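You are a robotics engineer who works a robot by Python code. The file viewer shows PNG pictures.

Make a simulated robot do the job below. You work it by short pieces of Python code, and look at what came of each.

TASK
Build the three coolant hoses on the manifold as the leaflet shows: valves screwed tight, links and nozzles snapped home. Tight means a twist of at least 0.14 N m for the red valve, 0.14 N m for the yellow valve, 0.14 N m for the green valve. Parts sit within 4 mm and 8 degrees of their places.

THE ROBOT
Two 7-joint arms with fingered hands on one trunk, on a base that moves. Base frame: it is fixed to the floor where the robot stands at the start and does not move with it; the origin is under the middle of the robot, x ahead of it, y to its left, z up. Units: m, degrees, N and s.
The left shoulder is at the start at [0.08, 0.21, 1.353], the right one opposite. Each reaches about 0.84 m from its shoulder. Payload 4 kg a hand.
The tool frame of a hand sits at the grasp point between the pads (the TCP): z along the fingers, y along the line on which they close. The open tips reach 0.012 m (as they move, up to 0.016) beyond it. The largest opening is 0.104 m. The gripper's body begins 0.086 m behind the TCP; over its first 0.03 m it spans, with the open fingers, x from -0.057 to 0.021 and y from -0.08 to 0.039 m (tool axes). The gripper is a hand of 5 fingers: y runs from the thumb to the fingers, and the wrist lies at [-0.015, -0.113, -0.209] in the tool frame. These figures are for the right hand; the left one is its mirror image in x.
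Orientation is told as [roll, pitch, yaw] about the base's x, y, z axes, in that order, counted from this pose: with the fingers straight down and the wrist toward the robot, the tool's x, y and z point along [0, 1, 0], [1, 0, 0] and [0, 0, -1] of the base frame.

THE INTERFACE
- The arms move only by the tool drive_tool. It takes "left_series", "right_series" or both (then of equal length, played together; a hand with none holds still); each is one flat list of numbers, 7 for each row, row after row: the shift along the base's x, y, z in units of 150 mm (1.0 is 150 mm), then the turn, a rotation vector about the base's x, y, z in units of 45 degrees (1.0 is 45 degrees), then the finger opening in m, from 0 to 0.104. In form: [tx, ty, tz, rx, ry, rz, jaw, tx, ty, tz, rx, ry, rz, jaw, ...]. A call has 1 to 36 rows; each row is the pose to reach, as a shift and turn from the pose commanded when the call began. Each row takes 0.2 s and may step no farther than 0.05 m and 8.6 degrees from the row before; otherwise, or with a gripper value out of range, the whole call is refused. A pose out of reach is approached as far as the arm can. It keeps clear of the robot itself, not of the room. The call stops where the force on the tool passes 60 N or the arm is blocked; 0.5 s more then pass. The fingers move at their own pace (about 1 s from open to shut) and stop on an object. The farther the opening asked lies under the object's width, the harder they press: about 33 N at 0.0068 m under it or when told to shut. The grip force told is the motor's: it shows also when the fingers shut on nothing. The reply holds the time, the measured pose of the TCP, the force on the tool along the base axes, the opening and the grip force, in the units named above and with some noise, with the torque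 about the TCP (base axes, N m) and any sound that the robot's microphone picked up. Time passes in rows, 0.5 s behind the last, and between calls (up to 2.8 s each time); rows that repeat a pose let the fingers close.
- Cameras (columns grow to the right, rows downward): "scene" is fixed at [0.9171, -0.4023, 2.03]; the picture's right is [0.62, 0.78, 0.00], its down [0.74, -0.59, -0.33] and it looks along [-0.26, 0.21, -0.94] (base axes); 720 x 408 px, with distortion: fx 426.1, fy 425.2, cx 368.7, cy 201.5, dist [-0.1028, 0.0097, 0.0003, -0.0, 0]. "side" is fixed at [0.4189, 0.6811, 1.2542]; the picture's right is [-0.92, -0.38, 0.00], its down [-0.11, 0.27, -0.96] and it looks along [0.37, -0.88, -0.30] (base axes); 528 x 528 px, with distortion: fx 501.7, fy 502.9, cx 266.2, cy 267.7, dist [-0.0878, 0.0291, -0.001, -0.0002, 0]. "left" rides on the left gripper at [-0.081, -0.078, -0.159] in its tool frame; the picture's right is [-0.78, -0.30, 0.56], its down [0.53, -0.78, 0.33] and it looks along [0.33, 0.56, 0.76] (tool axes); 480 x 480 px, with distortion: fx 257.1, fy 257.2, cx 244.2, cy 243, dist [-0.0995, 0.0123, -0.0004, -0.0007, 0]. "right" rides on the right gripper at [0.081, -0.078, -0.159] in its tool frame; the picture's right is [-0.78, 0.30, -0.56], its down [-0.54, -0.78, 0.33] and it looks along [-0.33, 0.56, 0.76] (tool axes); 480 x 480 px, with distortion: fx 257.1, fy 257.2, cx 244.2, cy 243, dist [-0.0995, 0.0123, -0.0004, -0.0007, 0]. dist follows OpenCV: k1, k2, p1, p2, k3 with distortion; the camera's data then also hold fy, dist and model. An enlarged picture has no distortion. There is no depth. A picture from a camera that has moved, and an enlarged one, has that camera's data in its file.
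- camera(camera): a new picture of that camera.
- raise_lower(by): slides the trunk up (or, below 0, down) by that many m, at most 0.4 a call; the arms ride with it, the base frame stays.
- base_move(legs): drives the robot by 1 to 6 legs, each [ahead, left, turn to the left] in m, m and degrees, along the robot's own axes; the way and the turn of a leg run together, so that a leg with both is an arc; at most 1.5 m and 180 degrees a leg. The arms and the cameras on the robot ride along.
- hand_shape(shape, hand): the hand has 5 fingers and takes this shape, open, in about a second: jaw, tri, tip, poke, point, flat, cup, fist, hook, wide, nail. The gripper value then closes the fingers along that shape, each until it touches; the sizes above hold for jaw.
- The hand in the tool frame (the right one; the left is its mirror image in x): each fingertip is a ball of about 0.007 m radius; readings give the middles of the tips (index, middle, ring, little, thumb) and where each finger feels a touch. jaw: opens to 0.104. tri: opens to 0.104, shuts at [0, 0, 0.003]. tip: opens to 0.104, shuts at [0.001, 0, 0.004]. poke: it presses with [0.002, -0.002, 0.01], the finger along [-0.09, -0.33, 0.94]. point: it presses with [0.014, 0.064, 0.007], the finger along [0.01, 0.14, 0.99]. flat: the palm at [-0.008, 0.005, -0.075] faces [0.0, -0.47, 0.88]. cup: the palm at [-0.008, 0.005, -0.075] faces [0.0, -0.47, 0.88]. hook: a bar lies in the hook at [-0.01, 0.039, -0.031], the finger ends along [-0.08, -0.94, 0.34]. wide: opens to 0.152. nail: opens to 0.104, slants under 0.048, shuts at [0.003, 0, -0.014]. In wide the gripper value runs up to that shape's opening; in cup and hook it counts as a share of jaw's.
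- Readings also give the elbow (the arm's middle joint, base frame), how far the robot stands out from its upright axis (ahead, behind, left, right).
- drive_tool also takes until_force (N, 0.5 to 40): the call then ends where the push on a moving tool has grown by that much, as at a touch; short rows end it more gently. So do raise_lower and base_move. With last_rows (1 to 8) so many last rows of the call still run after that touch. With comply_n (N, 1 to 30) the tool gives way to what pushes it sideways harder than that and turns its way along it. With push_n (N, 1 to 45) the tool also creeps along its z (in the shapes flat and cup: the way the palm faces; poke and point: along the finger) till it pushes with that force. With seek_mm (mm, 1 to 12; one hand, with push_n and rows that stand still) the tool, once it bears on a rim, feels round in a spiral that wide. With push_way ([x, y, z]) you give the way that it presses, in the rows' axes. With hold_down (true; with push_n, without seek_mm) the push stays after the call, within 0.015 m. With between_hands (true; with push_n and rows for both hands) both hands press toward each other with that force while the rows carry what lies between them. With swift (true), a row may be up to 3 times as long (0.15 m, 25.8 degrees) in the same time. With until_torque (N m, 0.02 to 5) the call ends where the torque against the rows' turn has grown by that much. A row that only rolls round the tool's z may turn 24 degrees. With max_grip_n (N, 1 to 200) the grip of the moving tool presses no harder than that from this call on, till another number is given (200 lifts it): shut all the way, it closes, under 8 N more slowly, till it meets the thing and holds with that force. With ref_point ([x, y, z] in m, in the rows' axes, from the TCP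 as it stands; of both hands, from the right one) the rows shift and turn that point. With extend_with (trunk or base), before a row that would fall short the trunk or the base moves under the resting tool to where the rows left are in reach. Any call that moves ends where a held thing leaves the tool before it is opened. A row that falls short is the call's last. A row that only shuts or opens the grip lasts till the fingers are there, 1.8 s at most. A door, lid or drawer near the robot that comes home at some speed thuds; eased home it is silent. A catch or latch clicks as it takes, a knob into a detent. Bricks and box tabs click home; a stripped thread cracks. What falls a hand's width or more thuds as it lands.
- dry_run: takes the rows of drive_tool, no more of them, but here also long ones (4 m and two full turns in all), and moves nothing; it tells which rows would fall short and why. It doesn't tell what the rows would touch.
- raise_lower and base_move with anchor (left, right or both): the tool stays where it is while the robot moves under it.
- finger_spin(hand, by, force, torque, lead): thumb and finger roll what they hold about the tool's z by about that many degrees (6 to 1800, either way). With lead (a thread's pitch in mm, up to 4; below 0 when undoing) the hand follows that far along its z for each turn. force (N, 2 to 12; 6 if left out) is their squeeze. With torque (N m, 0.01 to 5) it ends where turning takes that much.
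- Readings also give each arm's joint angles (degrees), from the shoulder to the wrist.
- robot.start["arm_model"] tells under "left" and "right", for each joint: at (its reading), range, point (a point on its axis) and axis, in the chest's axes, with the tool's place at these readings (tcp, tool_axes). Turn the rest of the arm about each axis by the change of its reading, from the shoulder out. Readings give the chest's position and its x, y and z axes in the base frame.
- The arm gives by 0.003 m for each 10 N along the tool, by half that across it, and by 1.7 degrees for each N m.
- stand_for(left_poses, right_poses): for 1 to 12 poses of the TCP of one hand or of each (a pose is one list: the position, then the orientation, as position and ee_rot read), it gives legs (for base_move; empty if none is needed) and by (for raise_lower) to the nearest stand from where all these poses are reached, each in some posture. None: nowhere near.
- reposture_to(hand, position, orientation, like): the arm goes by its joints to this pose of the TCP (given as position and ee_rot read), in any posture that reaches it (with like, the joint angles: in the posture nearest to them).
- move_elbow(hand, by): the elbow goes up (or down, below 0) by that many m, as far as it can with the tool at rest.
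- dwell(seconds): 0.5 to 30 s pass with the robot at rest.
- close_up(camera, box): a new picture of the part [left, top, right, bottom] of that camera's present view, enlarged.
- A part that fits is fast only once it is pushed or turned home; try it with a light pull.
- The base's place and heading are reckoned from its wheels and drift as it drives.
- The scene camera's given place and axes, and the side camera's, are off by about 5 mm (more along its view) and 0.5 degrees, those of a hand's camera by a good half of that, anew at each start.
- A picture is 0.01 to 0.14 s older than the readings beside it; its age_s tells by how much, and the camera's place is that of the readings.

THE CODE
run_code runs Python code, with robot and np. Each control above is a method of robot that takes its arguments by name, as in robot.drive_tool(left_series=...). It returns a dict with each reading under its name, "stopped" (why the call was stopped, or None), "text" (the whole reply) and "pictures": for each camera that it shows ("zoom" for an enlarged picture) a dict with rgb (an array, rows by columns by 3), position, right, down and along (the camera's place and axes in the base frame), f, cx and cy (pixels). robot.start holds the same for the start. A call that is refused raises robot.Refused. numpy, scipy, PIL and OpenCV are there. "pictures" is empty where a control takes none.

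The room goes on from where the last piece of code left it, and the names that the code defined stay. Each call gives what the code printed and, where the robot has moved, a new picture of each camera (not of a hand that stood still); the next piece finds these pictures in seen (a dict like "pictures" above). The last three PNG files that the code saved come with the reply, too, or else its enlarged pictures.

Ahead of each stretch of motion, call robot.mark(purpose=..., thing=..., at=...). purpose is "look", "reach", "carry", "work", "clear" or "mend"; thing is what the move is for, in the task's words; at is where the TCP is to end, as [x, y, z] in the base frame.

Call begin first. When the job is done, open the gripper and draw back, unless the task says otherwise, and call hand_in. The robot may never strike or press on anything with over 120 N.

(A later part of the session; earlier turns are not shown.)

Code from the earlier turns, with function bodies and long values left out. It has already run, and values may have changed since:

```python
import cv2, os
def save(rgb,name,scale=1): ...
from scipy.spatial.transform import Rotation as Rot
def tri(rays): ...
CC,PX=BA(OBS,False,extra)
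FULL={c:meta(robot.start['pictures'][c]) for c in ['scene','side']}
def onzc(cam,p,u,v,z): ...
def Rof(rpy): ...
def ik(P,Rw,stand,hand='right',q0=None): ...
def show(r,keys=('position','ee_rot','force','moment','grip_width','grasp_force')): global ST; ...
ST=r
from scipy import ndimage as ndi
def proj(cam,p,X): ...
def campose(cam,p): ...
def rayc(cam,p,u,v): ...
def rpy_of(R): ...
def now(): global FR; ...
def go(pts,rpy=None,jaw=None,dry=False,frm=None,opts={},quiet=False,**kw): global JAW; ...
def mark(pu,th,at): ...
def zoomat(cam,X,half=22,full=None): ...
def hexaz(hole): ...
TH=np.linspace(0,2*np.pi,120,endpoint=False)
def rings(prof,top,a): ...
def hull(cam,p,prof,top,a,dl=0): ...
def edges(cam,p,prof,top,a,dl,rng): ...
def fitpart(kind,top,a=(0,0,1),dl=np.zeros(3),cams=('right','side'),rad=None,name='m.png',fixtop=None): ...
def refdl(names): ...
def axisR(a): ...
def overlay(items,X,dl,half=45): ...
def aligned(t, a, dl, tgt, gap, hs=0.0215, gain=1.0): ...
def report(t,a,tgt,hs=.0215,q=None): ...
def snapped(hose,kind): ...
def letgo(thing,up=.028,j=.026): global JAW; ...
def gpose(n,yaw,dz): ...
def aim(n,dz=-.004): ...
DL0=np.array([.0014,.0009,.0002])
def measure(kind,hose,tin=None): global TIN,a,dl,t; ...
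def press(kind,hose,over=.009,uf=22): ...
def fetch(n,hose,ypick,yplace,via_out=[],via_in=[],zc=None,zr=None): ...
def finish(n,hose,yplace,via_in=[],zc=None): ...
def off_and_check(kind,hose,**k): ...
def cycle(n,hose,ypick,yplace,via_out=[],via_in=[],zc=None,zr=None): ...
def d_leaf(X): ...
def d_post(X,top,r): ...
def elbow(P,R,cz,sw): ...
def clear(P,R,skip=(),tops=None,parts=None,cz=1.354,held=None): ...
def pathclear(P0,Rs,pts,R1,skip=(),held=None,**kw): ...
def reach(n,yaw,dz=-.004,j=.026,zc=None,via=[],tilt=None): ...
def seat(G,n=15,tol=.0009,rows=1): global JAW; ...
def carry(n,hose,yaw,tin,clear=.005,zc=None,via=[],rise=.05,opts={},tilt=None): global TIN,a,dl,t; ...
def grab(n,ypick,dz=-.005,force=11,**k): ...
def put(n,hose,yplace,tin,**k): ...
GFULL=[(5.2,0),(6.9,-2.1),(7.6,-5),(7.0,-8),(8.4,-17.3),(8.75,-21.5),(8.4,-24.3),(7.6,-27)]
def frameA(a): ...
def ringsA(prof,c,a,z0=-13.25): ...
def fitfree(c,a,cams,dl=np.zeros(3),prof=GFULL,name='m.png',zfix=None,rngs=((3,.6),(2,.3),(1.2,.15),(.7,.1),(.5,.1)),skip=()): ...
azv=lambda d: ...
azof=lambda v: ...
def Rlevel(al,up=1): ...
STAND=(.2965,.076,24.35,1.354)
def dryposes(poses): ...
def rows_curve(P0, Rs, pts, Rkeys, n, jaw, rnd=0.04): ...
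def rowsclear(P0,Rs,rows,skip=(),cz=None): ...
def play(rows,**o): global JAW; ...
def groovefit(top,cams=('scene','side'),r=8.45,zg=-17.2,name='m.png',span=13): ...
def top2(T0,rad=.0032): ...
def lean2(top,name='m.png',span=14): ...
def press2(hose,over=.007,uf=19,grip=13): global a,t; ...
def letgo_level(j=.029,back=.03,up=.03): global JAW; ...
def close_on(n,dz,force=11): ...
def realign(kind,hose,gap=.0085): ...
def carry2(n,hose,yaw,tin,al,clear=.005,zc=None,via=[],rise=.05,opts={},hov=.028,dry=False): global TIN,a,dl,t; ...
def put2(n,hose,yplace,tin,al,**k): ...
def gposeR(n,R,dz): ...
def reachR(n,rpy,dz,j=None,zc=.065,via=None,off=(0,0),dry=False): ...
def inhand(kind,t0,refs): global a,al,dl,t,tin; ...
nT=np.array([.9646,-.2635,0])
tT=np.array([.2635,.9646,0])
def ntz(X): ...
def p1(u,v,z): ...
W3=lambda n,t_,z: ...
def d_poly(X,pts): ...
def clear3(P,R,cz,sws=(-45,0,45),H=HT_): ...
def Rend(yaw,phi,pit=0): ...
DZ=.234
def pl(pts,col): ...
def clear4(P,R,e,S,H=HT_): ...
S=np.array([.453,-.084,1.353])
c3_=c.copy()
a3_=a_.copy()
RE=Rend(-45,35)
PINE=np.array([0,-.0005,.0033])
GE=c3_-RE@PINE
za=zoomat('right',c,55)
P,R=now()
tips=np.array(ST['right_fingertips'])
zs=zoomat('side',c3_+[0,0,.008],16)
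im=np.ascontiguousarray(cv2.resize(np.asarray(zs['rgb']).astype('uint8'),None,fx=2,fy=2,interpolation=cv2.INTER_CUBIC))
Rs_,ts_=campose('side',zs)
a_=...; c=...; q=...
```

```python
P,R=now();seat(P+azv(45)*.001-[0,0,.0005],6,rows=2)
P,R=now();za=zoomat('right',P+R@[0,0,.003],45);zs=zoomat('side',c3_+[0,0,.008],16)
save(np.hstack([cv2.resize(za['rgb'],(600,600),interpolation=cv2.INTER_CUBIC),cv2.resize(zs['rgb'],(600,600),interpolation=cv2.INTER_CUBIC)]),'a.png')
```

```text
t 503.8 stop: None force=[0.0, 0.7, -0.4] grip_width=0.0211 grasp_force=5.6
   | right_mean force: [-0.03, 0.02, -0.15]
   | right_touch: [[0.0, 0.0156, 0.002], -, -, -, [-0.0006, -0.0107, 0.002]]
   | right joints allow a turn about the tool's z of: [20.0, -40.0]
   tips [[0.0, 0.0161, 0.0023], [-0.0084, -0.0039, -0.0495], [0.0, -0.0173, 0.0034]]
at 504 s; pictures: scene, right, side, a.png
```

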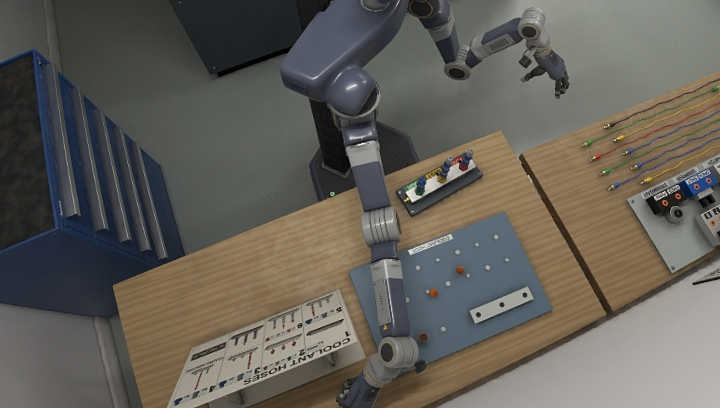

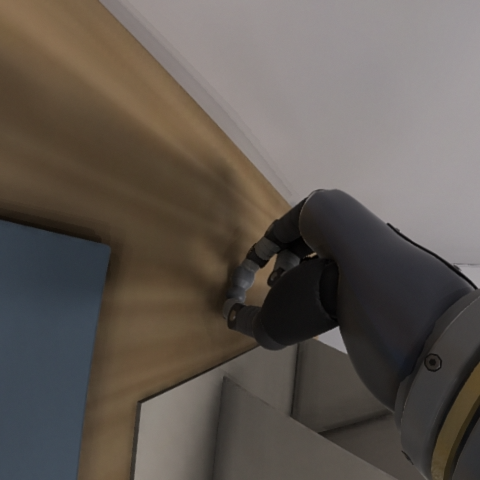

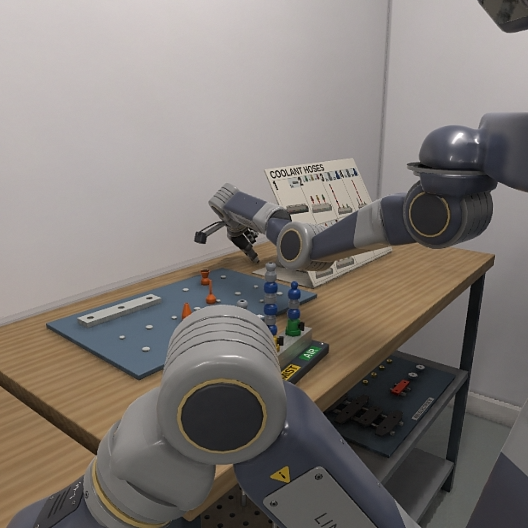

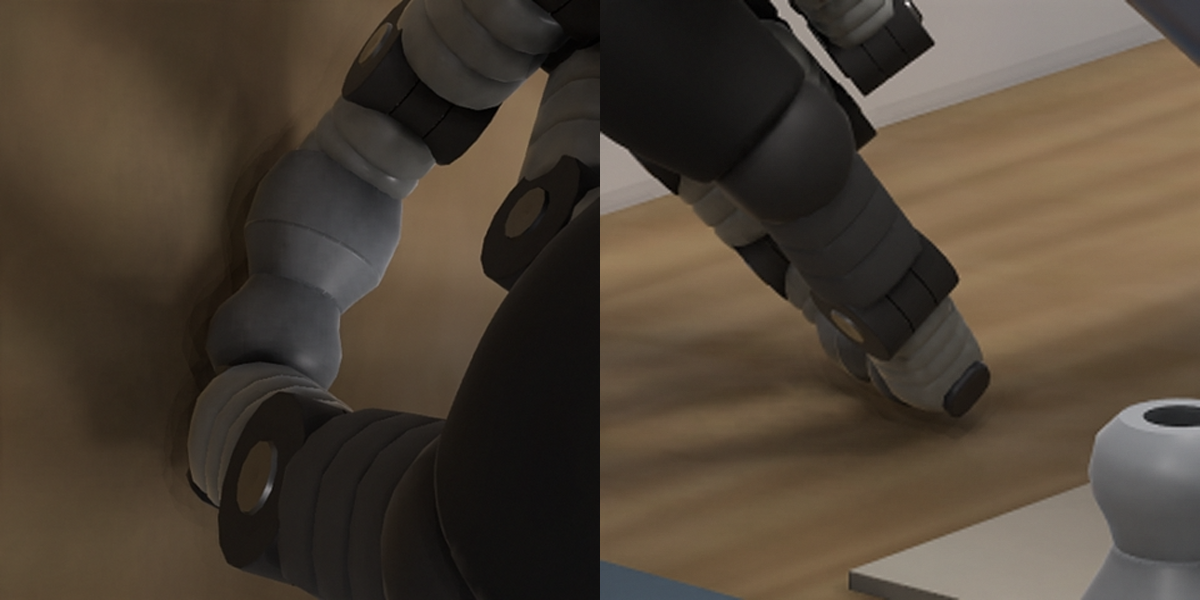

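```python
P,R=now();e=np.array(ST['right_elbow']);S0=S-[0,0,DZ]
cl=[clear4(P+[0,0,u],R,e+[0,0,u],S0+[0,0,u]) for u in np.linspace(0,DZ,13)]
m_=min(v[0] for c_ in cl for v in c_.values());print(m_,cl[5:10])
assert m_>18
mark('mend','grey link',P+[0,0,DZ])
r=robot.raise_lower(by=DZ);show(r);print(r['chest position'],r['left_position'],r['right_elbow'],r['right_joint angles'],r['right_fingertips'])
P,R=now();za=zoomat('right',P+R@[0,0,.003],45);zs=zoomat('side',P,20)
save(np.hstack([cv2.resize(za['rgb'],(600,600),interpolation=cv2.INTER_CUBIC),cv2.resize(zs['rgb'],(600,600),interpolation=cv2.INTER_CUBIC)]),'a.png')
DISC=[onzc('scene',FULL['scene'],u,v,.872) for u,v in [(376,283),(397,276),(418,268),(437,259),(457,252),(386,308),(407,300),(428,291),(448,283),(401,346),(443,329)]]
print([ntz(d)[:2].round(3).tolist() for d in DISC])
```

```text
25 [{'leaf': (25, 23), 'sup': (58, 14), 'wall': (56, 4)}, {'leaf': (27, 23), 'wall': (56, 4)}, {'leaf': (31, 22), 'wall': (56, 4)}, {'leaf': (35, 22), 'wall': (56, 4)}, {'leaf': (43, 22), 'wall': (56, 4)}]
t 507.2 stop: None position=[0.9658, -0.5128, 1.107] ee_rot=[-35.2, 0.0, -45.0] force=[-0.4, -0.4, 0.4] moment=[0.01, 0.03, 0.0] grip_width=0.0198 grasp_force=6.6
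   | right_touch: [[-0.0008, 0.0145, 0.0018], -, -, -, [0.0001, -0.0102, 0.0023]]
[0.2985, 0.0741, 1.3523] [0.648, 0.5063, 1.1392] [0.7117, -0.1997, 1.2399] [49.5, 71.9, 14.9, 24.4, -54.6, -65.6, 8.9] [[0.0007, 0.0166, 0.0042], [-0.0079, -0.0025, -0.0574], [-0.0253, -0.0049, -0.0652], [-0.037, -0.0046, -0.0705], [0.0, -0.0173, 0.0034]]
[[0.843, -0.062], [0.848, -0.002], [0.85, 0.06], [0.849, 0.119], [0.853, 0.179], [0.914, -0.064], [0.917, -0.004], [0.918, 0.058], [0.92, 0.118], [1.019, -0.067], [1.024, 0.052]]
at 507 s; pictures: scene, right, left, side, a.png
```

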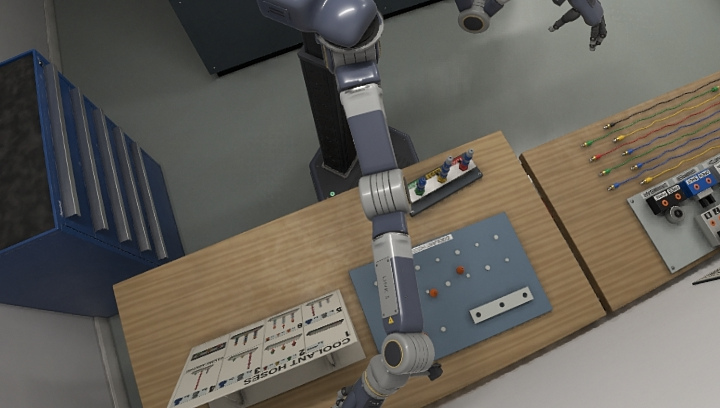

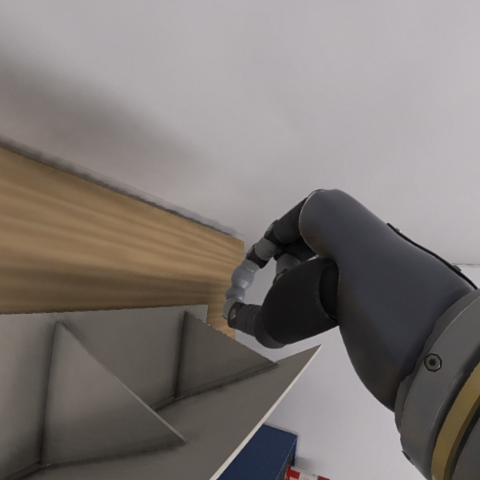

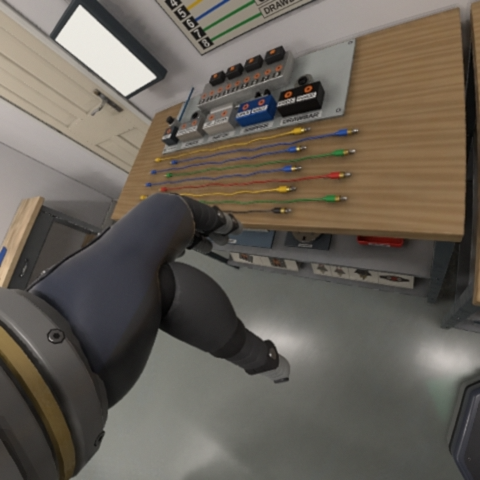

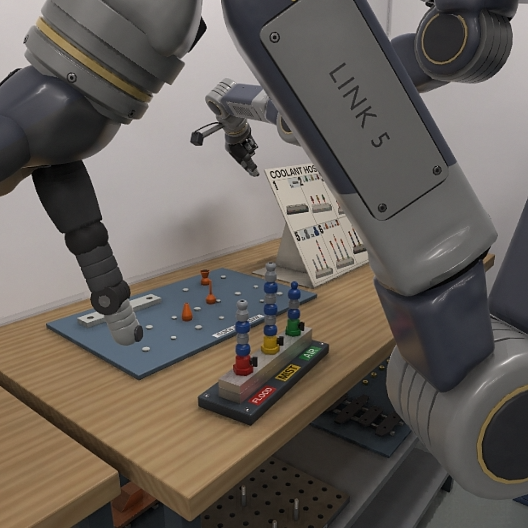

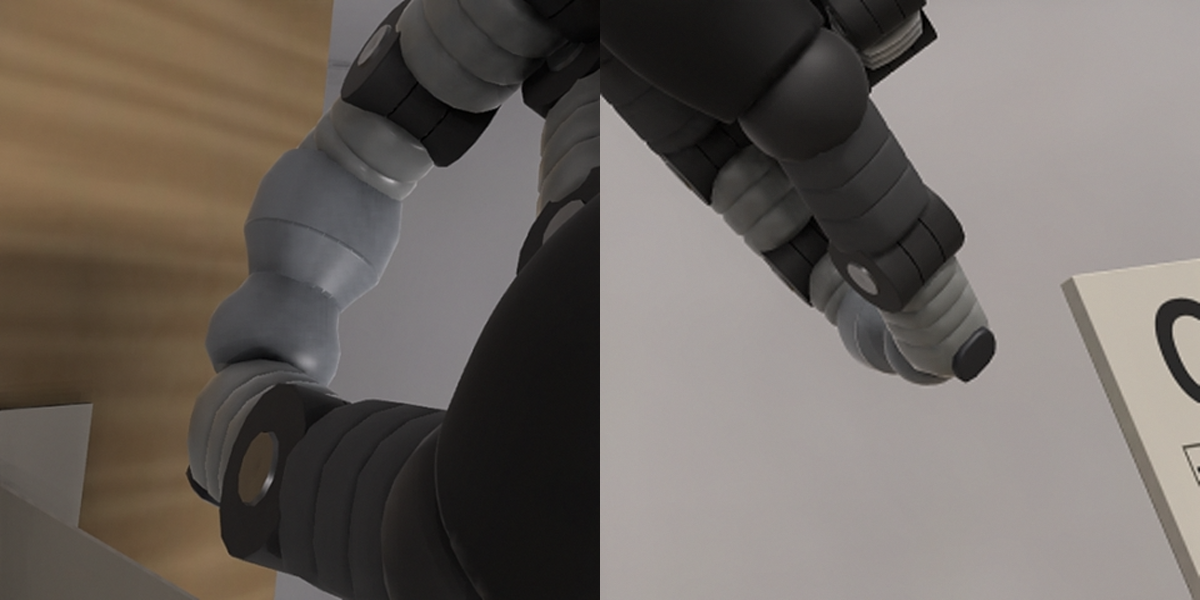

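```python
P,R=now();SPOT=W3(.881,-.033,.8785);RL=Rend(-58,10);GL=SPOT-RL@np.array([0,.0015,.0033])
rows=rows_curve(P,R,[P+tT*.15-nT*.045+[0,0,-.01],GL+[0,0,.10]+nT*.02,GL+[0,0,.007]],[(.2,R),(.85,RL)],17,0,rnd=[.09,.07])
for rw in rows:
    P_=P+rw[:3]*.15;R_=Rot.from_rotvec(np.radians(rw[3:6]*45)).as_matrix()@R
    print(ntz(P_),clear3(P_,R_,1.354,sws=(-30,0,30)))
print(robot.dry_run(right_series=[float(x) for x in np.ravel(rows)])['text'][:200])
for al_ in(104,114,124):
    R1=Rlevel(al_);H=PX['vg']+[0,0,.02];print(al_,clear(H,R1,skip=('vg',)),ik(H,R1,STAND,q0=np.array([40,10,0,80,90,-80,-80.]))[:2])
```

```text
max step 0.031 2.6
[ 1.0654 -0.2339  1.1074] ({}, 0.579)
[ 1.0611 -0.2193  1.1064] ({}, 0.572)
[ 1.0541 -0.1962  1.1049] ({'leaf': (45, 15)}, 0.561)
[ 1.0451 -0.1662  1.1029] ({'leaf': (40, 15)}, 0.548)
[ 1.0343 -0.1371  1.0987] ({'leaf': (50, 15)}, 0.534)
[ 1.0196 -0.111   1.0896] ({}, 0.518)
[ 1.0017 -0.0893  1.0759] ({'leaf': (49, 10)}, 0.5)
[ 0.9816 -0.0726  1.0587] ({'leaf': (49, 10)}, 0.481)
[ 0.9604 -0.0604  1.039 ] ({}, 0.463)
[ 0.9391 -0.0502  1.0184] ({'vy': (44, 35)}, 0.446)
[ 0.9195 -0.0414  0.9956] ({'vy': (45, 35)}, 0.432)
[ 0.903  -0.0348  0.9698] ({}, 0.424)
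[ 0.8921 -0.0317  0.9427] ({}, 0.423)
[ 0.8869 -0.0316  0.92  ] ({}, 0.427)
[ 0.8834 -0.0316  0.9035] ({'tab': (35, 1)}, 0.431)
[ 0.8811 -0.0316  0.893 ] ({'tab': (24, 1)}, 0.435)
[ 0.8802 -0.0316  0.8887] ({'tab': (20, 1)}, 0.437)
every row is in reach
right fingertips at the last pose, as now bent (base frame): [[0.848, -0.277, 0.885], [0.841, -0.26, 0.947], [0.826, -0.266, 0.957], [0.817, -0.272, 0.965], [0.831, -0.249, 0.886
104 (46, 'vy', 25, np.float64(0.427)) (array([  51.14522667,   -7.25606899,   17.28595419,   81.89180551,
         86.28005913, -110.72389484,  -16.05026433]), np.float64(0.00018382235577895248))
114 (43, 'vy', 25, np.float64(0.447)) (array([ -21.0926211 ,   -4.85807907,   81.06050886,   76.34873476,
         88.6118064 , -113.        ,  -15.56387562]), np.float64(0.0035168791486197898))
124 (41, 'vy', 25, np.float64(0.467)) (array([ 105.        ,   11.71369228,  -57.54623627,   68.05323955,
         93.54804636, -113.        ,  -16.64751317]), np.float64(10.321473969160861))
at 507 s; pictures: scene, side
```

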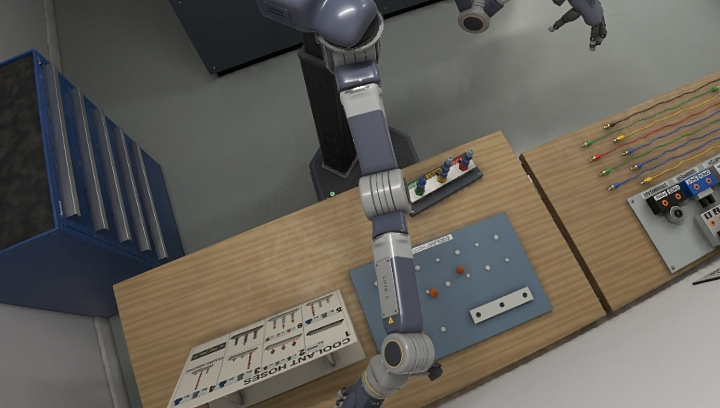

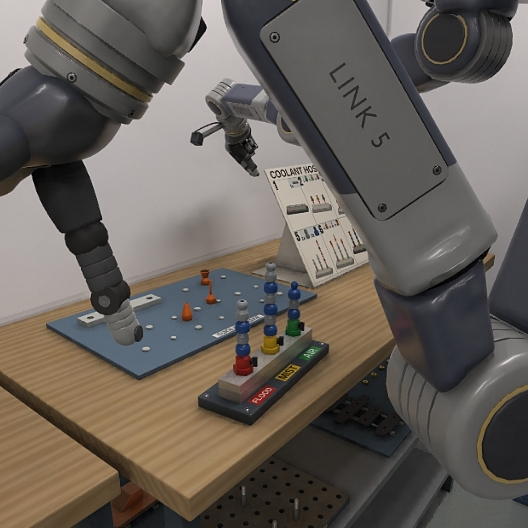

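```python
P,R=now();RL=Rend(-62,10);GL=SPOT-RL@np.array([0,.0015,.0033])
rows=rows_curve(P,R,[P+tT*.15-nT*.045+[0,0,-.01],GL+[0,0,.10]+nT*.02,GL+[0,0,.006]],[(.2,R),(.85,RL)],16,0,rnd=[.09,.07])
mark('mend','grey link',GL)
r=play(rows);assert not r['stopped'] and r['right_grasp_force']>3
r=robot.drive_tool(right_series=[float(x) for k in range(1,7) for x in(0,0,-.0017*k/.15,0,0,0,0)],until_force=1.2);show(r);print(r['right_fingertips'])
P,R=now();print(P);za=zoomat('right',P+R@[0,0,.003],45);zs=zoomat('side',P,20)
save(np.hstack([cv2.resize(za['rgb'],(600,600),interpolation=cv2.INTER_CUBIC),cv2.resize(zs['rgb'],(600,600),interpolation=cv2.INTER_CUBIC)]),'a.png')
```

```text
max step 0.034 2.9
t 511.5 stop: None position=[0.8403, -0.2627, 0.889] ee_rot=[-9.8, -0.3, -61.8] force=[0.4, 0.1, -0.3] moment=[0.0, 0.0, 0.01] grip_width=0.0186 grasp_force=6.0
   | right_touch: [[0.0005, 0.0154, 0.0022], -, -, -, [0.0012, -0.0113, 0.0018]]
   | right joints allow a turn about the tool's z of: [100.0, -170.0]
   at [ 0.8403 -0.2627  0.8876] q [17.4, 16.2, 23.6, 78.9, -39.6, -74.1, 46.0] elbow [0.5174, -0.0677, 1.0577] chest z 1.3517 tips [[0.0007, 0.0166, 0.0042], [-0.0082, -0.0026, -0.0592], [0.0011, -0.0171, 0.0036]]
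t 512.8 stop: stopped in row 4 (right hand): the force on the tool changed by as much as was asked; the commanded pose now lies on the row's line, as far along as the tool got position=[0.841, -0.264, 0.8827] ee_rot=[-9.8, -0.3, -61.8] force=[-0.7, -0.3, 1.9] moment=[0.04, -0.03, -0.03] grip_width=0.0194 grasp_force=6.6
   | right_touch: [[-0.0001, 0.0157, 0.0024], -, -, -, [0.0001, -0.0113, 0.0015]]
   | right joints allow a turn about the tool's z of: [100.0, -170.0]
   | stopped in row 4 (right hand): the force on the tool changed by as much as was asked; the commanded pose now lies on the row's line, as far along as the tool got
[[0.0008, 0.0148, 0.0039], [-0.0082, -0.0026, -0.0592], [-0.0254, -0.0046, -0.0654], [-0.037, -0.0046, -0.0705], [0.0004, -0.0173, 0.0027]]
[ 0.84122235 -0.26192828  0.88448686]
at 513 s; pictures: scene, right, side, a.png
```

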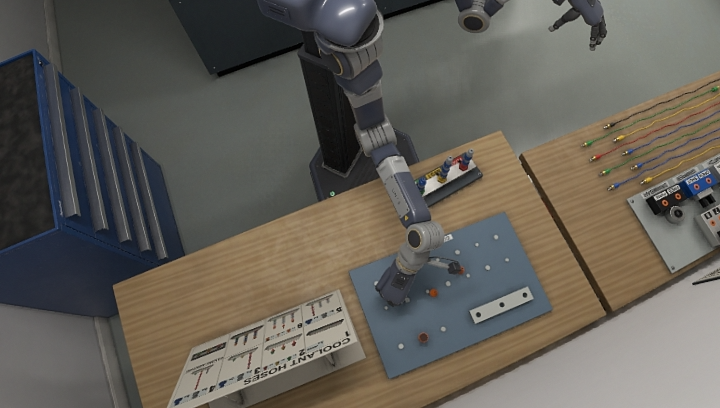

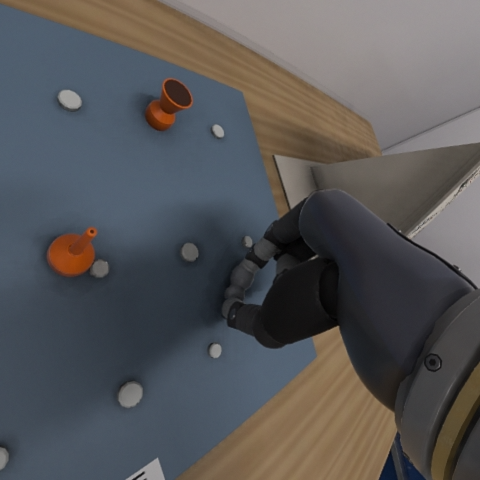

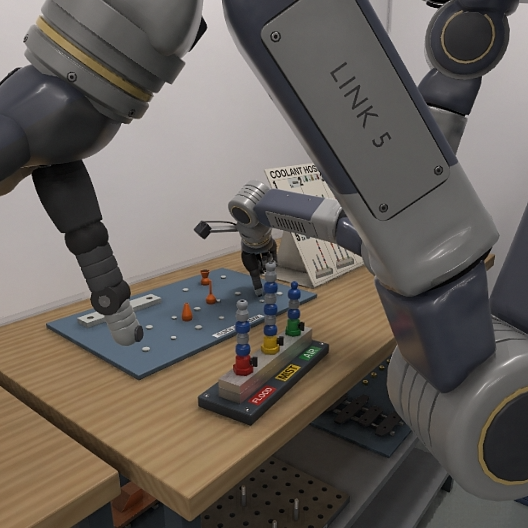

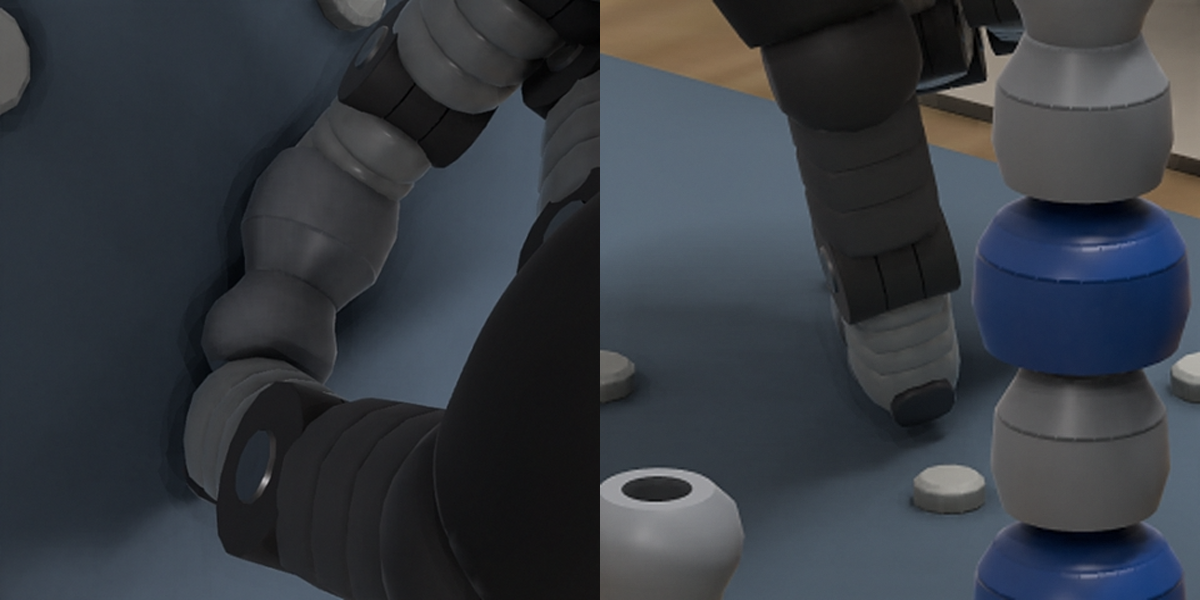

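```python
P,R=now();T=P+[0,0,.05];mark('mend','grey link',T)
pre=[[0,0,.0004/.15,0,0,0,j] for j in(.025,.032,.042,.042)]
r2=rows_curve(P,R,[T],[(.25,R),(1,Rof([-3,-1,-15]))],9,.042)
print(rowsclear(P,R,r2))
play(np.vstack([pre,r2]))
r=robot.hand_shape(shape='tri',hand='right');show(r);JAW=.104
P,R=now();dl=refdl(['nF','nC'])
c,a_,q=fitfree(SPOT,azv(118),('right',),dl,zfix=.8783);print(c,ntz(c),azof(a_),q)
```

```text
max step 0.01 7.0
[(55, 'vg', 32, 0.873), (58, 'vg', 32, 0.878), (63, 'vg', 32, 0.886), (71, 'vg', 32, 0.895), (71, 'leaf', 6, 0.905), (70, 'leaf', 6, 0.912), (70, 'leaf', 6, 0.917), (71, 'leaf', 9, 0.921), (72, 'leaf', 9, 0.922)]
t 517.3 stop: None position=[0.8399, -0.2634, 0.932] ee_rot=[-3.2, -1.1, -15.2] force=[-0.6, -0.1, 0.6] moment=[-0.04, 0.0, -0.01] grip_width=0.0426 grasp_force=0.1
   | right joints allow a turn about the tool's z of: [190.0, -180.0]
   at [ 0.8402 -0.2629  0.9341] q [29.7, 9.2, 27.2, 95.1, 5.1, -66.1, -19.9] elbow [0.4824, -0.0791, 1.0542] chest z 1.3517 tips [[0.0004, 0.0281, 0.0039], [-0.009, -0.0024, -0.0473], [0.0, -0.0286, 0.0032]]
t 518.2 stop: None position=[0.8398, -0.2633, 0.9319] ee_rot=[-3.3, -1.0, -15.2] force=[1.0, 0.5, 0.8] moment=[0.0, 0.0, -0.03] grip_width=0.0955 grasp_force=0.0
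dl [ 0.5  1.3 -0.3] [('nF', np.float64(0.1))]
[ 0.84163022 -0.26555158  0.87825495] [ 0.8818 -0.0344  0.8783] 122.0 0.078
at 521 s; pictures: scene, right, side, m.png
```

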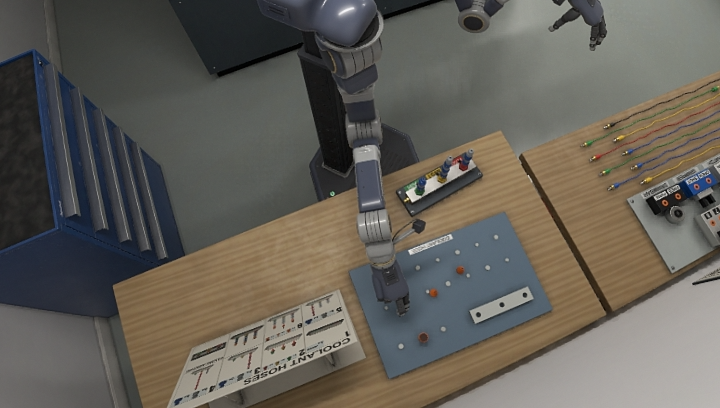

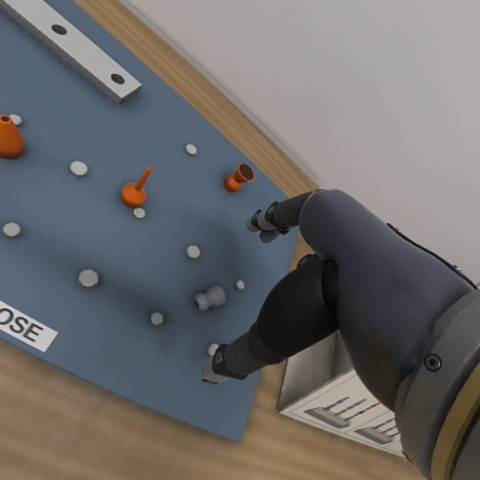

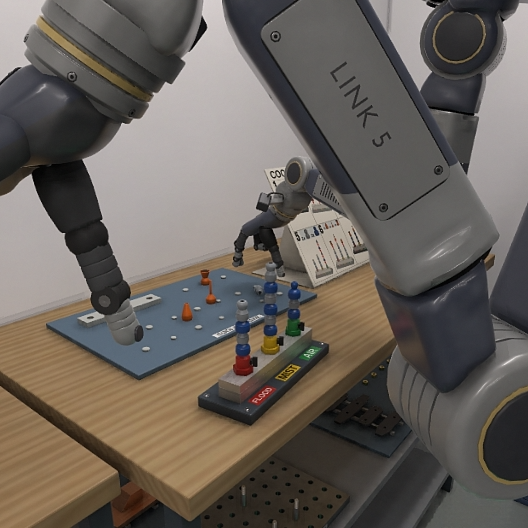

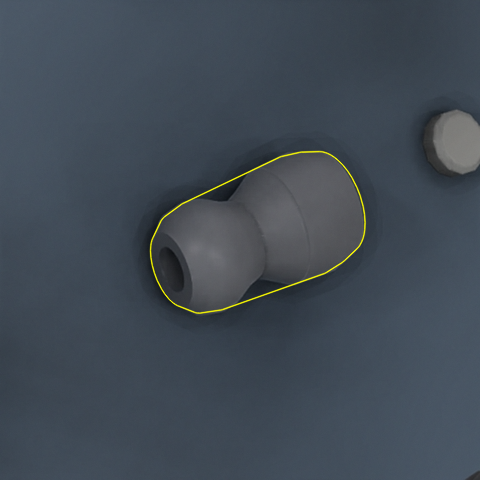

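```python
c2_,a2_=c,a_;yw=azof(a2_)-90
Rg=Rof([0,-1,yw]);G=c2_-DL0-Rg@np.array([-.0003,.0013,.004])
mark('mend','grey link',G)
go([G+[0,0,.021]],[0,-1,yw],.03,jspan=(0,.3),rend=.9,acc=.003)
P,R=now();dl=refdl(['nF','nC'])
c2_,a2_,q=fitfree(c2_,a2_,('right',),dl=dl,zfix=.878);print(c2_.round(4),azof(a2_),q,'in tool',(R.T@(c2_-dl-P)*1000).round(1),ST['right_fingertips'])
assert q<.12 and abs(azof(a2_)-90-yw)<8 and abs(ST['right_grip_width']-.03)<.005
Rg=Rof([0,-1,yw]);G=c2_-dl-Rg@np.array([-.0003,.0013,.004])
go([G+[0,0,.011],G-[0,0,.002]],[0,-1,yw],JAW,rnd=.003,vmax=.004,acc=.004,rend=.5,opts=dict(until_force=1.5))
P,R=now();dl=refdl(['nF','nC'])
c2_,a2_,q=fitfree(c2_,a2_,('right',),dl=dl,zfix=.878);ct=R.T@(c2_-dl-P);print(c2_.round(4),azof(a2_),q,'in tool',(ct*1000).round(1))
```

```text
t 525.3 stop: None position=[0.8396, -0.2672, 0.9018] ee_rot=[-0.3, -1.0, 32.0] force=[0.0, 0.7, 0.8] moment=[0.02, -0.01, 0.01] grip_width=0.029 grasp_force=0.2
   | right joints allow a turn about the tool's z of: [230.0, -110.0]
   at [ 0.8381 -0.2665  0.9032] [-0.06 -0.83 32.11] err mm [-0.9  0.4  0.2] q [47.1, 23.5, 27.3, 72.9, 26.9, -87.4, -80.5] elbow [0.5541, -0.1165, 1.0703] chest z 1.3517
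dl [ 0.7 -0.7  0.1] [('nC', np.float64(0.1))]
[ 0.8421 -0.2658  0.878 ] 121.6 0.067 in tool [-0.6  3.2 25.4] [[0.0093, 0.0225, 0.0036], [-0.0086, 0.0221, 0.0036], [-0.0246, -0.0071, -0.0548], [-0.0357, -0.0082, -0.0619], [0.0005, -0.0232, 0.0034]]
t 527.3 stop: stopped in row 7 (right hand): the force on the tool changed by as much as was asked; the commanded pose now lies on the row's line, as far along as the tool got position=[0.8411, -0.2678, 0.8846] ee_rot=[0.2, -1.2, 32.0] force=[0.4, 0.0, -0.3] moment=[0.01, 0.0, 0.02] grip_width=0.0288 grasp_force=0.0
   | right joints allow a turn about the tool's z of: [230.0, -110.0]
   | stopped in row 7 (right hand): the force on the tool changed by as much as was asked; the commanded pose now lies on the row's line, as far along as the tool got
   at [ 0.8404 -0.2661  0.8828] [ 0.33 -1.28 31.94] err mm [ 0.3 -0.5  3. ] q [47.4, 23.4, 27.5, 69.3, 27.5, -84.5, -82.4] elbow [0.551, -0.1155, 1.0699] chest z 1.3517
dl [ 0.7 -0.2  0.7] [('nC', np.float64(0.1))]
[ 0.8419 -0.2652  0.878 ] 121.4 0.045 in tool [0.4 1.2 5.5]
at 527 s; pictures: scene, right, side, m.png
```

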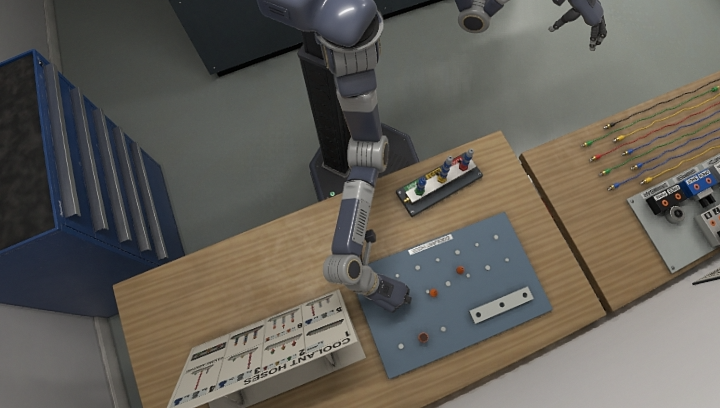

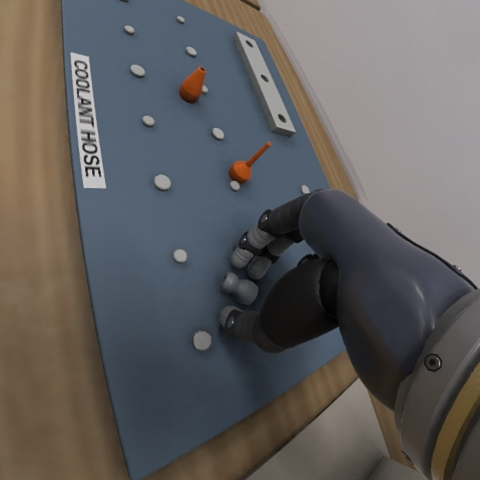

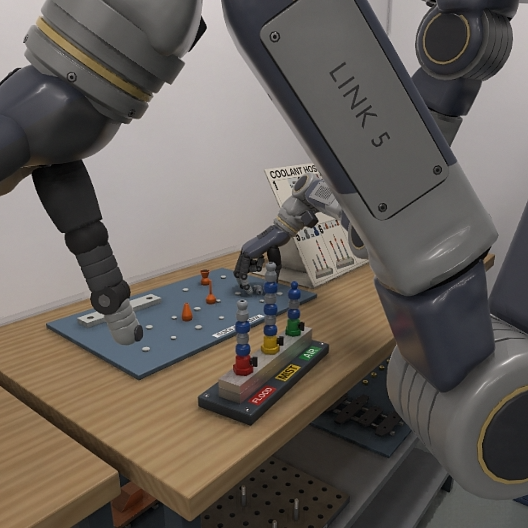

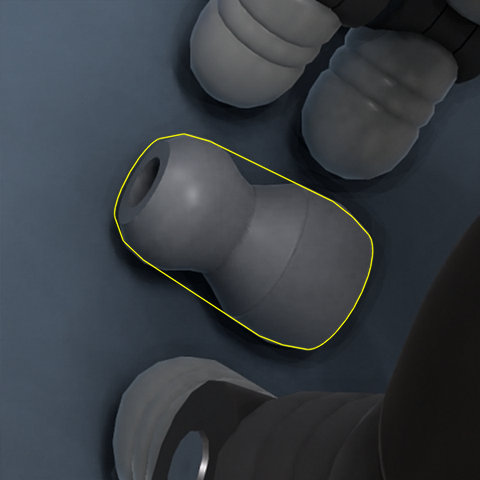

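```python
P,R=now();tips=np.array(ST['right_fingertips'])
zs=zoomat('side',c2_+[0,0,.006],16);im=np.ascontiguousarray(cv2.resize(np.asarray(zs['rgb']).astype('uint8'),None,fx=2,fy=2,interpolation=cv2.INTER_CUBIC))
Rs_,ts_=campose('side',zs)
for i,col in((4,(255,255,0)),(0,(0,255,255)),(1,(0,255,0))):
    X=P+dl+R@tips[i];uv=proj('side',zs,X)*2+.5;rp=zs['f']*.007/((X-ts_)@Rs_[:,2])*2;cv2.circle(im,(int(uv[0]*16),int(uv[1]*16)),int(rp*16),col,1,cv2.LINE_AA,4);print(X,uv,rp)
cv2.polylines(im,[((cv2.convexHull(proj('side',zs,ringsA(GFULL,c2_,a2_)).astype('float32'))[:,0]*2+.5)*16).astype('int32')],True,(255,0,0),1,cv2.LINE_AA,4)
save(im,'o.png')
```

```text
[ 0.82111168 -0.27809736  0.87957208] [858.1408131  569.78395987] 95.20118240493626
[ 0.85523146 -0.24645792  0.88044148] [256.68167676 631.11229904] 96.55119238680705
[ 0.86436284 -0.26185841  0.88032905] [231.0153843  549.80384941] 95.07795231503823
at 527 s; pictures: o.png
```

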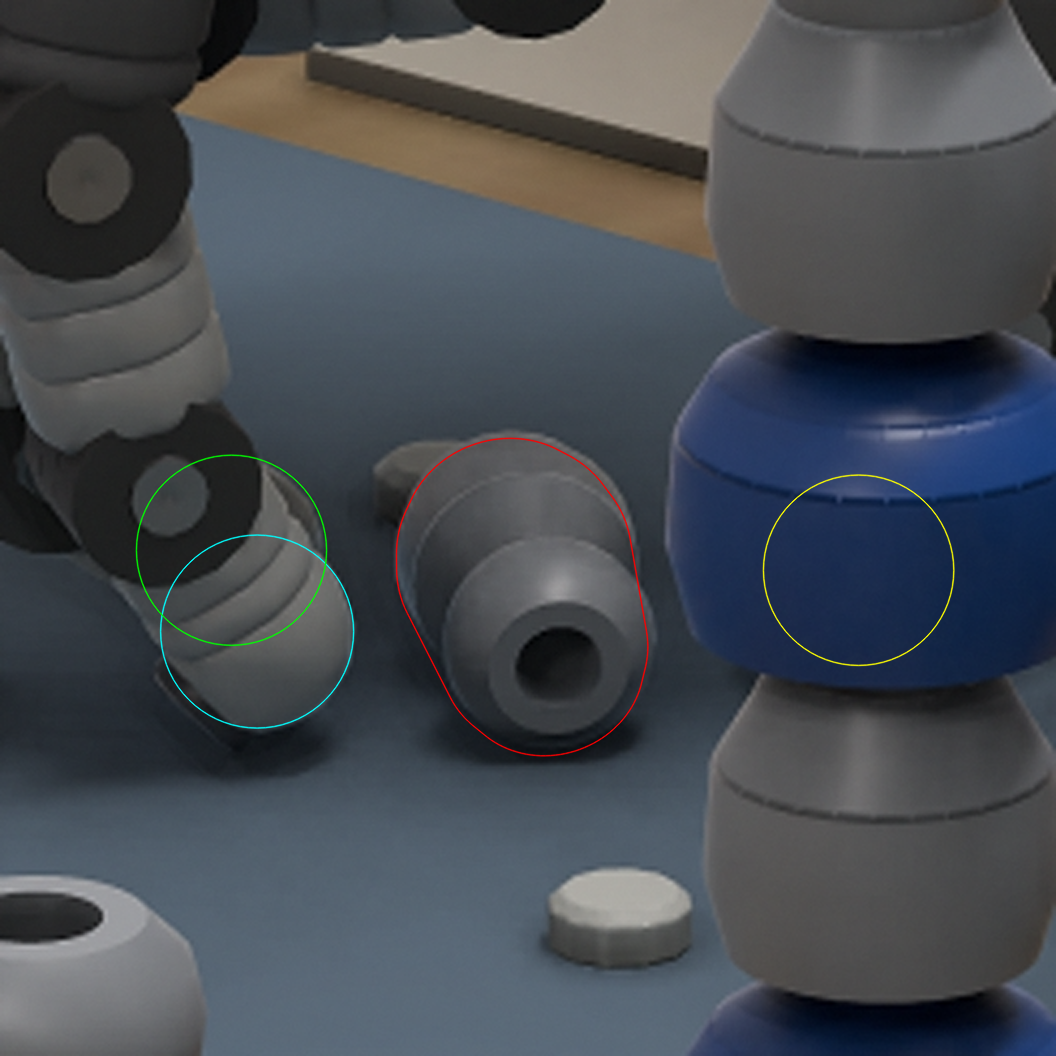

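```python
P,R=now();r=robot.drive_tool(right_series=[0,0,-.001/.15,0,0,0,JAW]+[0,0,-.001/.15,0,0,0,0]*2,max_grip_n=10);JAW=0;show(r);print([r['right_fingertips'][i] for i in(0,1,4)])
P,R=now();dl=refdl(['nF','nC'])
c2_,a2_,q=fitfree(c2_,a2_,('right','side'),dl=dl,rngs=((2,.3),(1.2,.15),(.7,.1),(.5,.1)));ct=R.T@(c2_-dl-P);at=R.T@a2_;print(c2_.round(4),azof(a2_),q,'in tool',(ct*1000).round(1),np.degrees(at).round(1))
```

```text
t 529.0 stop: None position=[0.8412, -0.2665, 0.8825] ee_rot=[0.2, -1.2, 32.0] force=[-1.5, -0.3, 1.1] moment=[0.0, -0.01, 0.0] grip_width=0.009 grasp_force=9.6
   | right_mean force: [-0.33, 0.18, 1.91]
   | right_touch: [[0.0093, 0.0045, 0.0043], [-0.0084, 0.0067, 0.0044], -, -, [-0.0014, -0.0098, 0.0048]]
   | right joints allow a turn about the tool's z of: [230.0, -110.0]
[[0.0089, 0.0102, 0.0039], [-0.0089, 0.0125, 0.0043], [0.0002, -0.014, 0.0031]]
dl [0.2 0.5 0.9] [('nC', np.float64(0.1))]
[ 0.8422 -0.2665  0.8774] 118.7 0.114 in tool [-1.9  0.9  6.4] [56.6  3.   8.5]
at 529 s; pictures: scene, right, side, m.png
```

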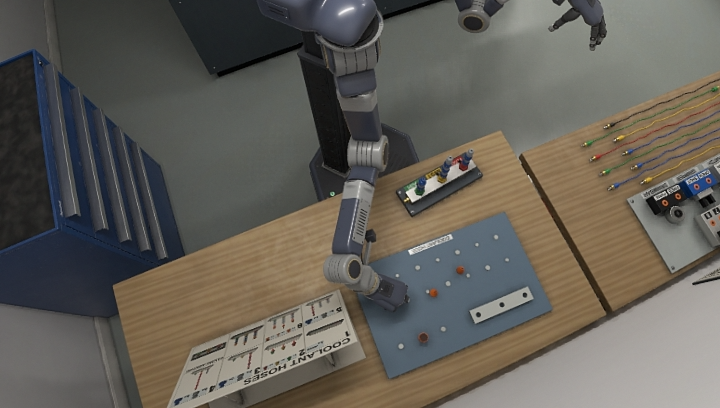

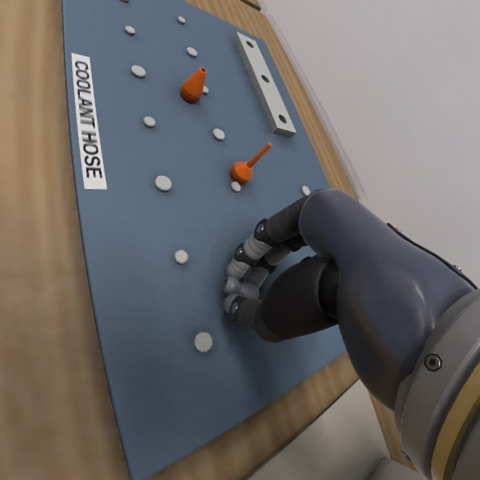

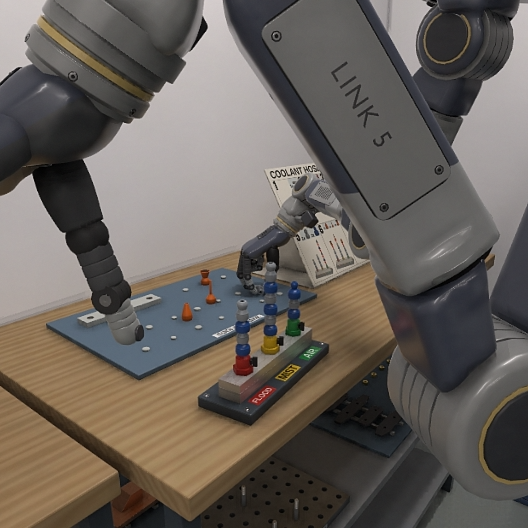

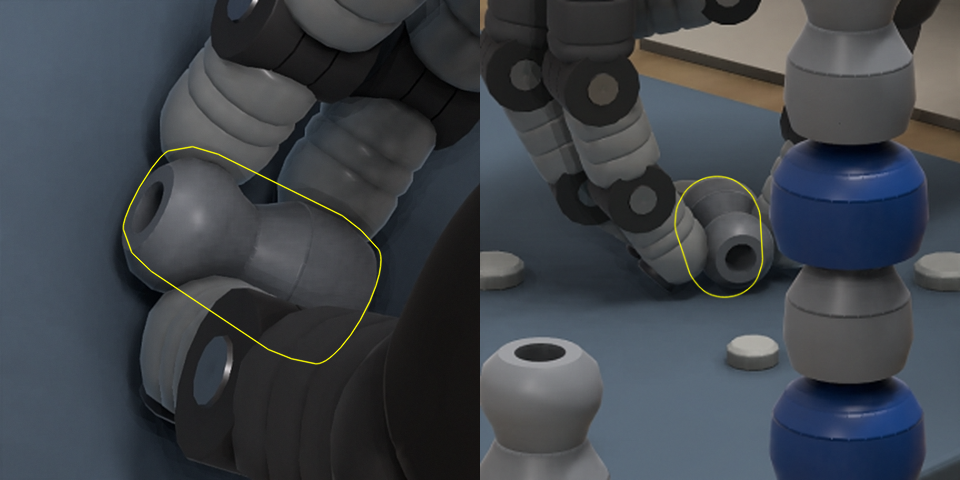

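```python
def ringfit(top,a0,cams,dl,name='m.png',span=14,step=1.,st=.0025):
    # top hole by template in each view, then the axis from the groove ring and the top face
    V=[];F0=frameA(a0)
    for cam in cams:
        d_=dl if cam=='right' else np.zeros(3);p=zoomat(cam,top-a0*.012-d_,{'right':30,'side':16,'scene':12}[cam]);g=np.log(np.asarray(p['rgb']).astype(float).mean(2)+10)
        Rc,tc=campose(cam,p);ppm=p['f']/((top-tc)@Rc[:,2])/1000;s=max(ppm*.12,.8)
        V.append((cam,p,d_,ndi.gaussian_filter(g,s),ndi.gaussian_filter(g,s*3)-ndi.gaussian_filter(g,s*.8),tc,ppm))
    circ=lambda c,a,r:c+np.c_[r*np.cos(TH),r*np.sin(TH),0*TH]@frameA(a).T
    smp=lambda im,uv:ndi.map_coordinates(im,uv.T[::-1],order=1)
    rays=[]
    for cam,p,d_,g,dg,tc,ppm in V:
        ui=proj(cam,p,circ(top,a0,.0028)-d_);uo=proj(cam,p,circ(top,a0,.0037)-d_);o=np.arange(-st*1000*ppm,st*1000*ppm,.5)
        SS=np.array([[np.clip(smp(g,uo+[x,y])-smp(g,ui+[x,y]),-.3,.35).mean() for x in o] for y in o]);SS=ndi.gaussian_filter(SS,2);iy,ix=np.unravel_index(SS.argmax(),SS.shape)
        o_,d=rayc(cam,p,*(proj(cam,p,top-d_)+[o[ix],o[iy]]));rays.append((o_+d_,d))
    T,e=tri(rays);gr=np.arange(-span,span+.01,step);S=np.zeros((len(V),len(gr),len(gr)))
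    mk=lambda x,y:F0@np.array([np.sin(np.radians(x)),np.sin(np.radians(y)),np.sqrt(1-np.sin(np.radians(x))**2-np.sin(np.radians(y))**2)])
    def vis(T,a,tc,lim=.003):
        c=T-a*.0164;X=circ(c,a,.00845);v=tc-c;v-=a*(v@a);v/=np.linalg.norm(v);return X[(X-c)@v>lim]
    for i,x in enumerate(gr):
        for j,y in enumerate(gr):
            for k,(cam,p,d_,g,dg,tc,ppm) in enumerate(V): S[k,i,j]=np.clip(smp(dg,proj(cam,p,vis(T,mk(x,y),tc+d_)-d_)),-.02,.04).mean()
    S/=S.max((1,2))[:,None,None];i,j=np.unravel_index(S.sum(0).argmax(),S.shape[1:]);a=mk(gr[i],gr[j]);ims=[]
    for cam,p,d_,g,dg,tc,ppm in V:
        im=np.asarray(p['rgb']).astype(float);im=np.ascontiguousarray(cv2.resize(np.clip(im*(150/np.percentile(im,90)),0,255).astype('uint8'),None,fx=2,fy=2,interpolation=cv2.INTER_CUBIC))
        for X in(circ(T,a,.0032)[::3],vis(T,a,tc+d_)[::2],circ(T-a*.0267,a,.0076)[::3]):
            for u in proj(cam,p,X-d_): cv2.circle(im,tuple((u*2+1).astype(int).tolist()),2,(255,255,0),-1)
        if im.shape[1]>im.shape[0]: m_=(im.shape[1]-im.shape[0])//2;im=im[:,m_:m_+im.shape[0]]
        ims.append(cv2.resize(im,(600,600),interpolation=cv2.INTER_AREA))
    save(np.hstack(ims),name);return T,a,np.round(e,5),S[:,i,j].round(2)
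P,R=now();a0=R@np.array([1,-.08,.05]);a0/=np.linalg.norm(a0)
T,a2_,e,sc=ringfit(P+dl+R@np.array([.0135,-.003,.0048]),a0,('right','side'),dl)
tt_=R.T@(T-dl-P);at=R.T@a2_;print(T,e,sc,'top in tool',(tt_*1000).round(1),np.degrees(at[1:]).round(1))
```

```text
[ 0.83341498 -0.25629897  0.87847668] [0.00019 0.00019] [0.7 1. ] top in tool [11.5 -1.1  5.3] [-3.  -0.8]
at 529 s; pictures: m.png
```

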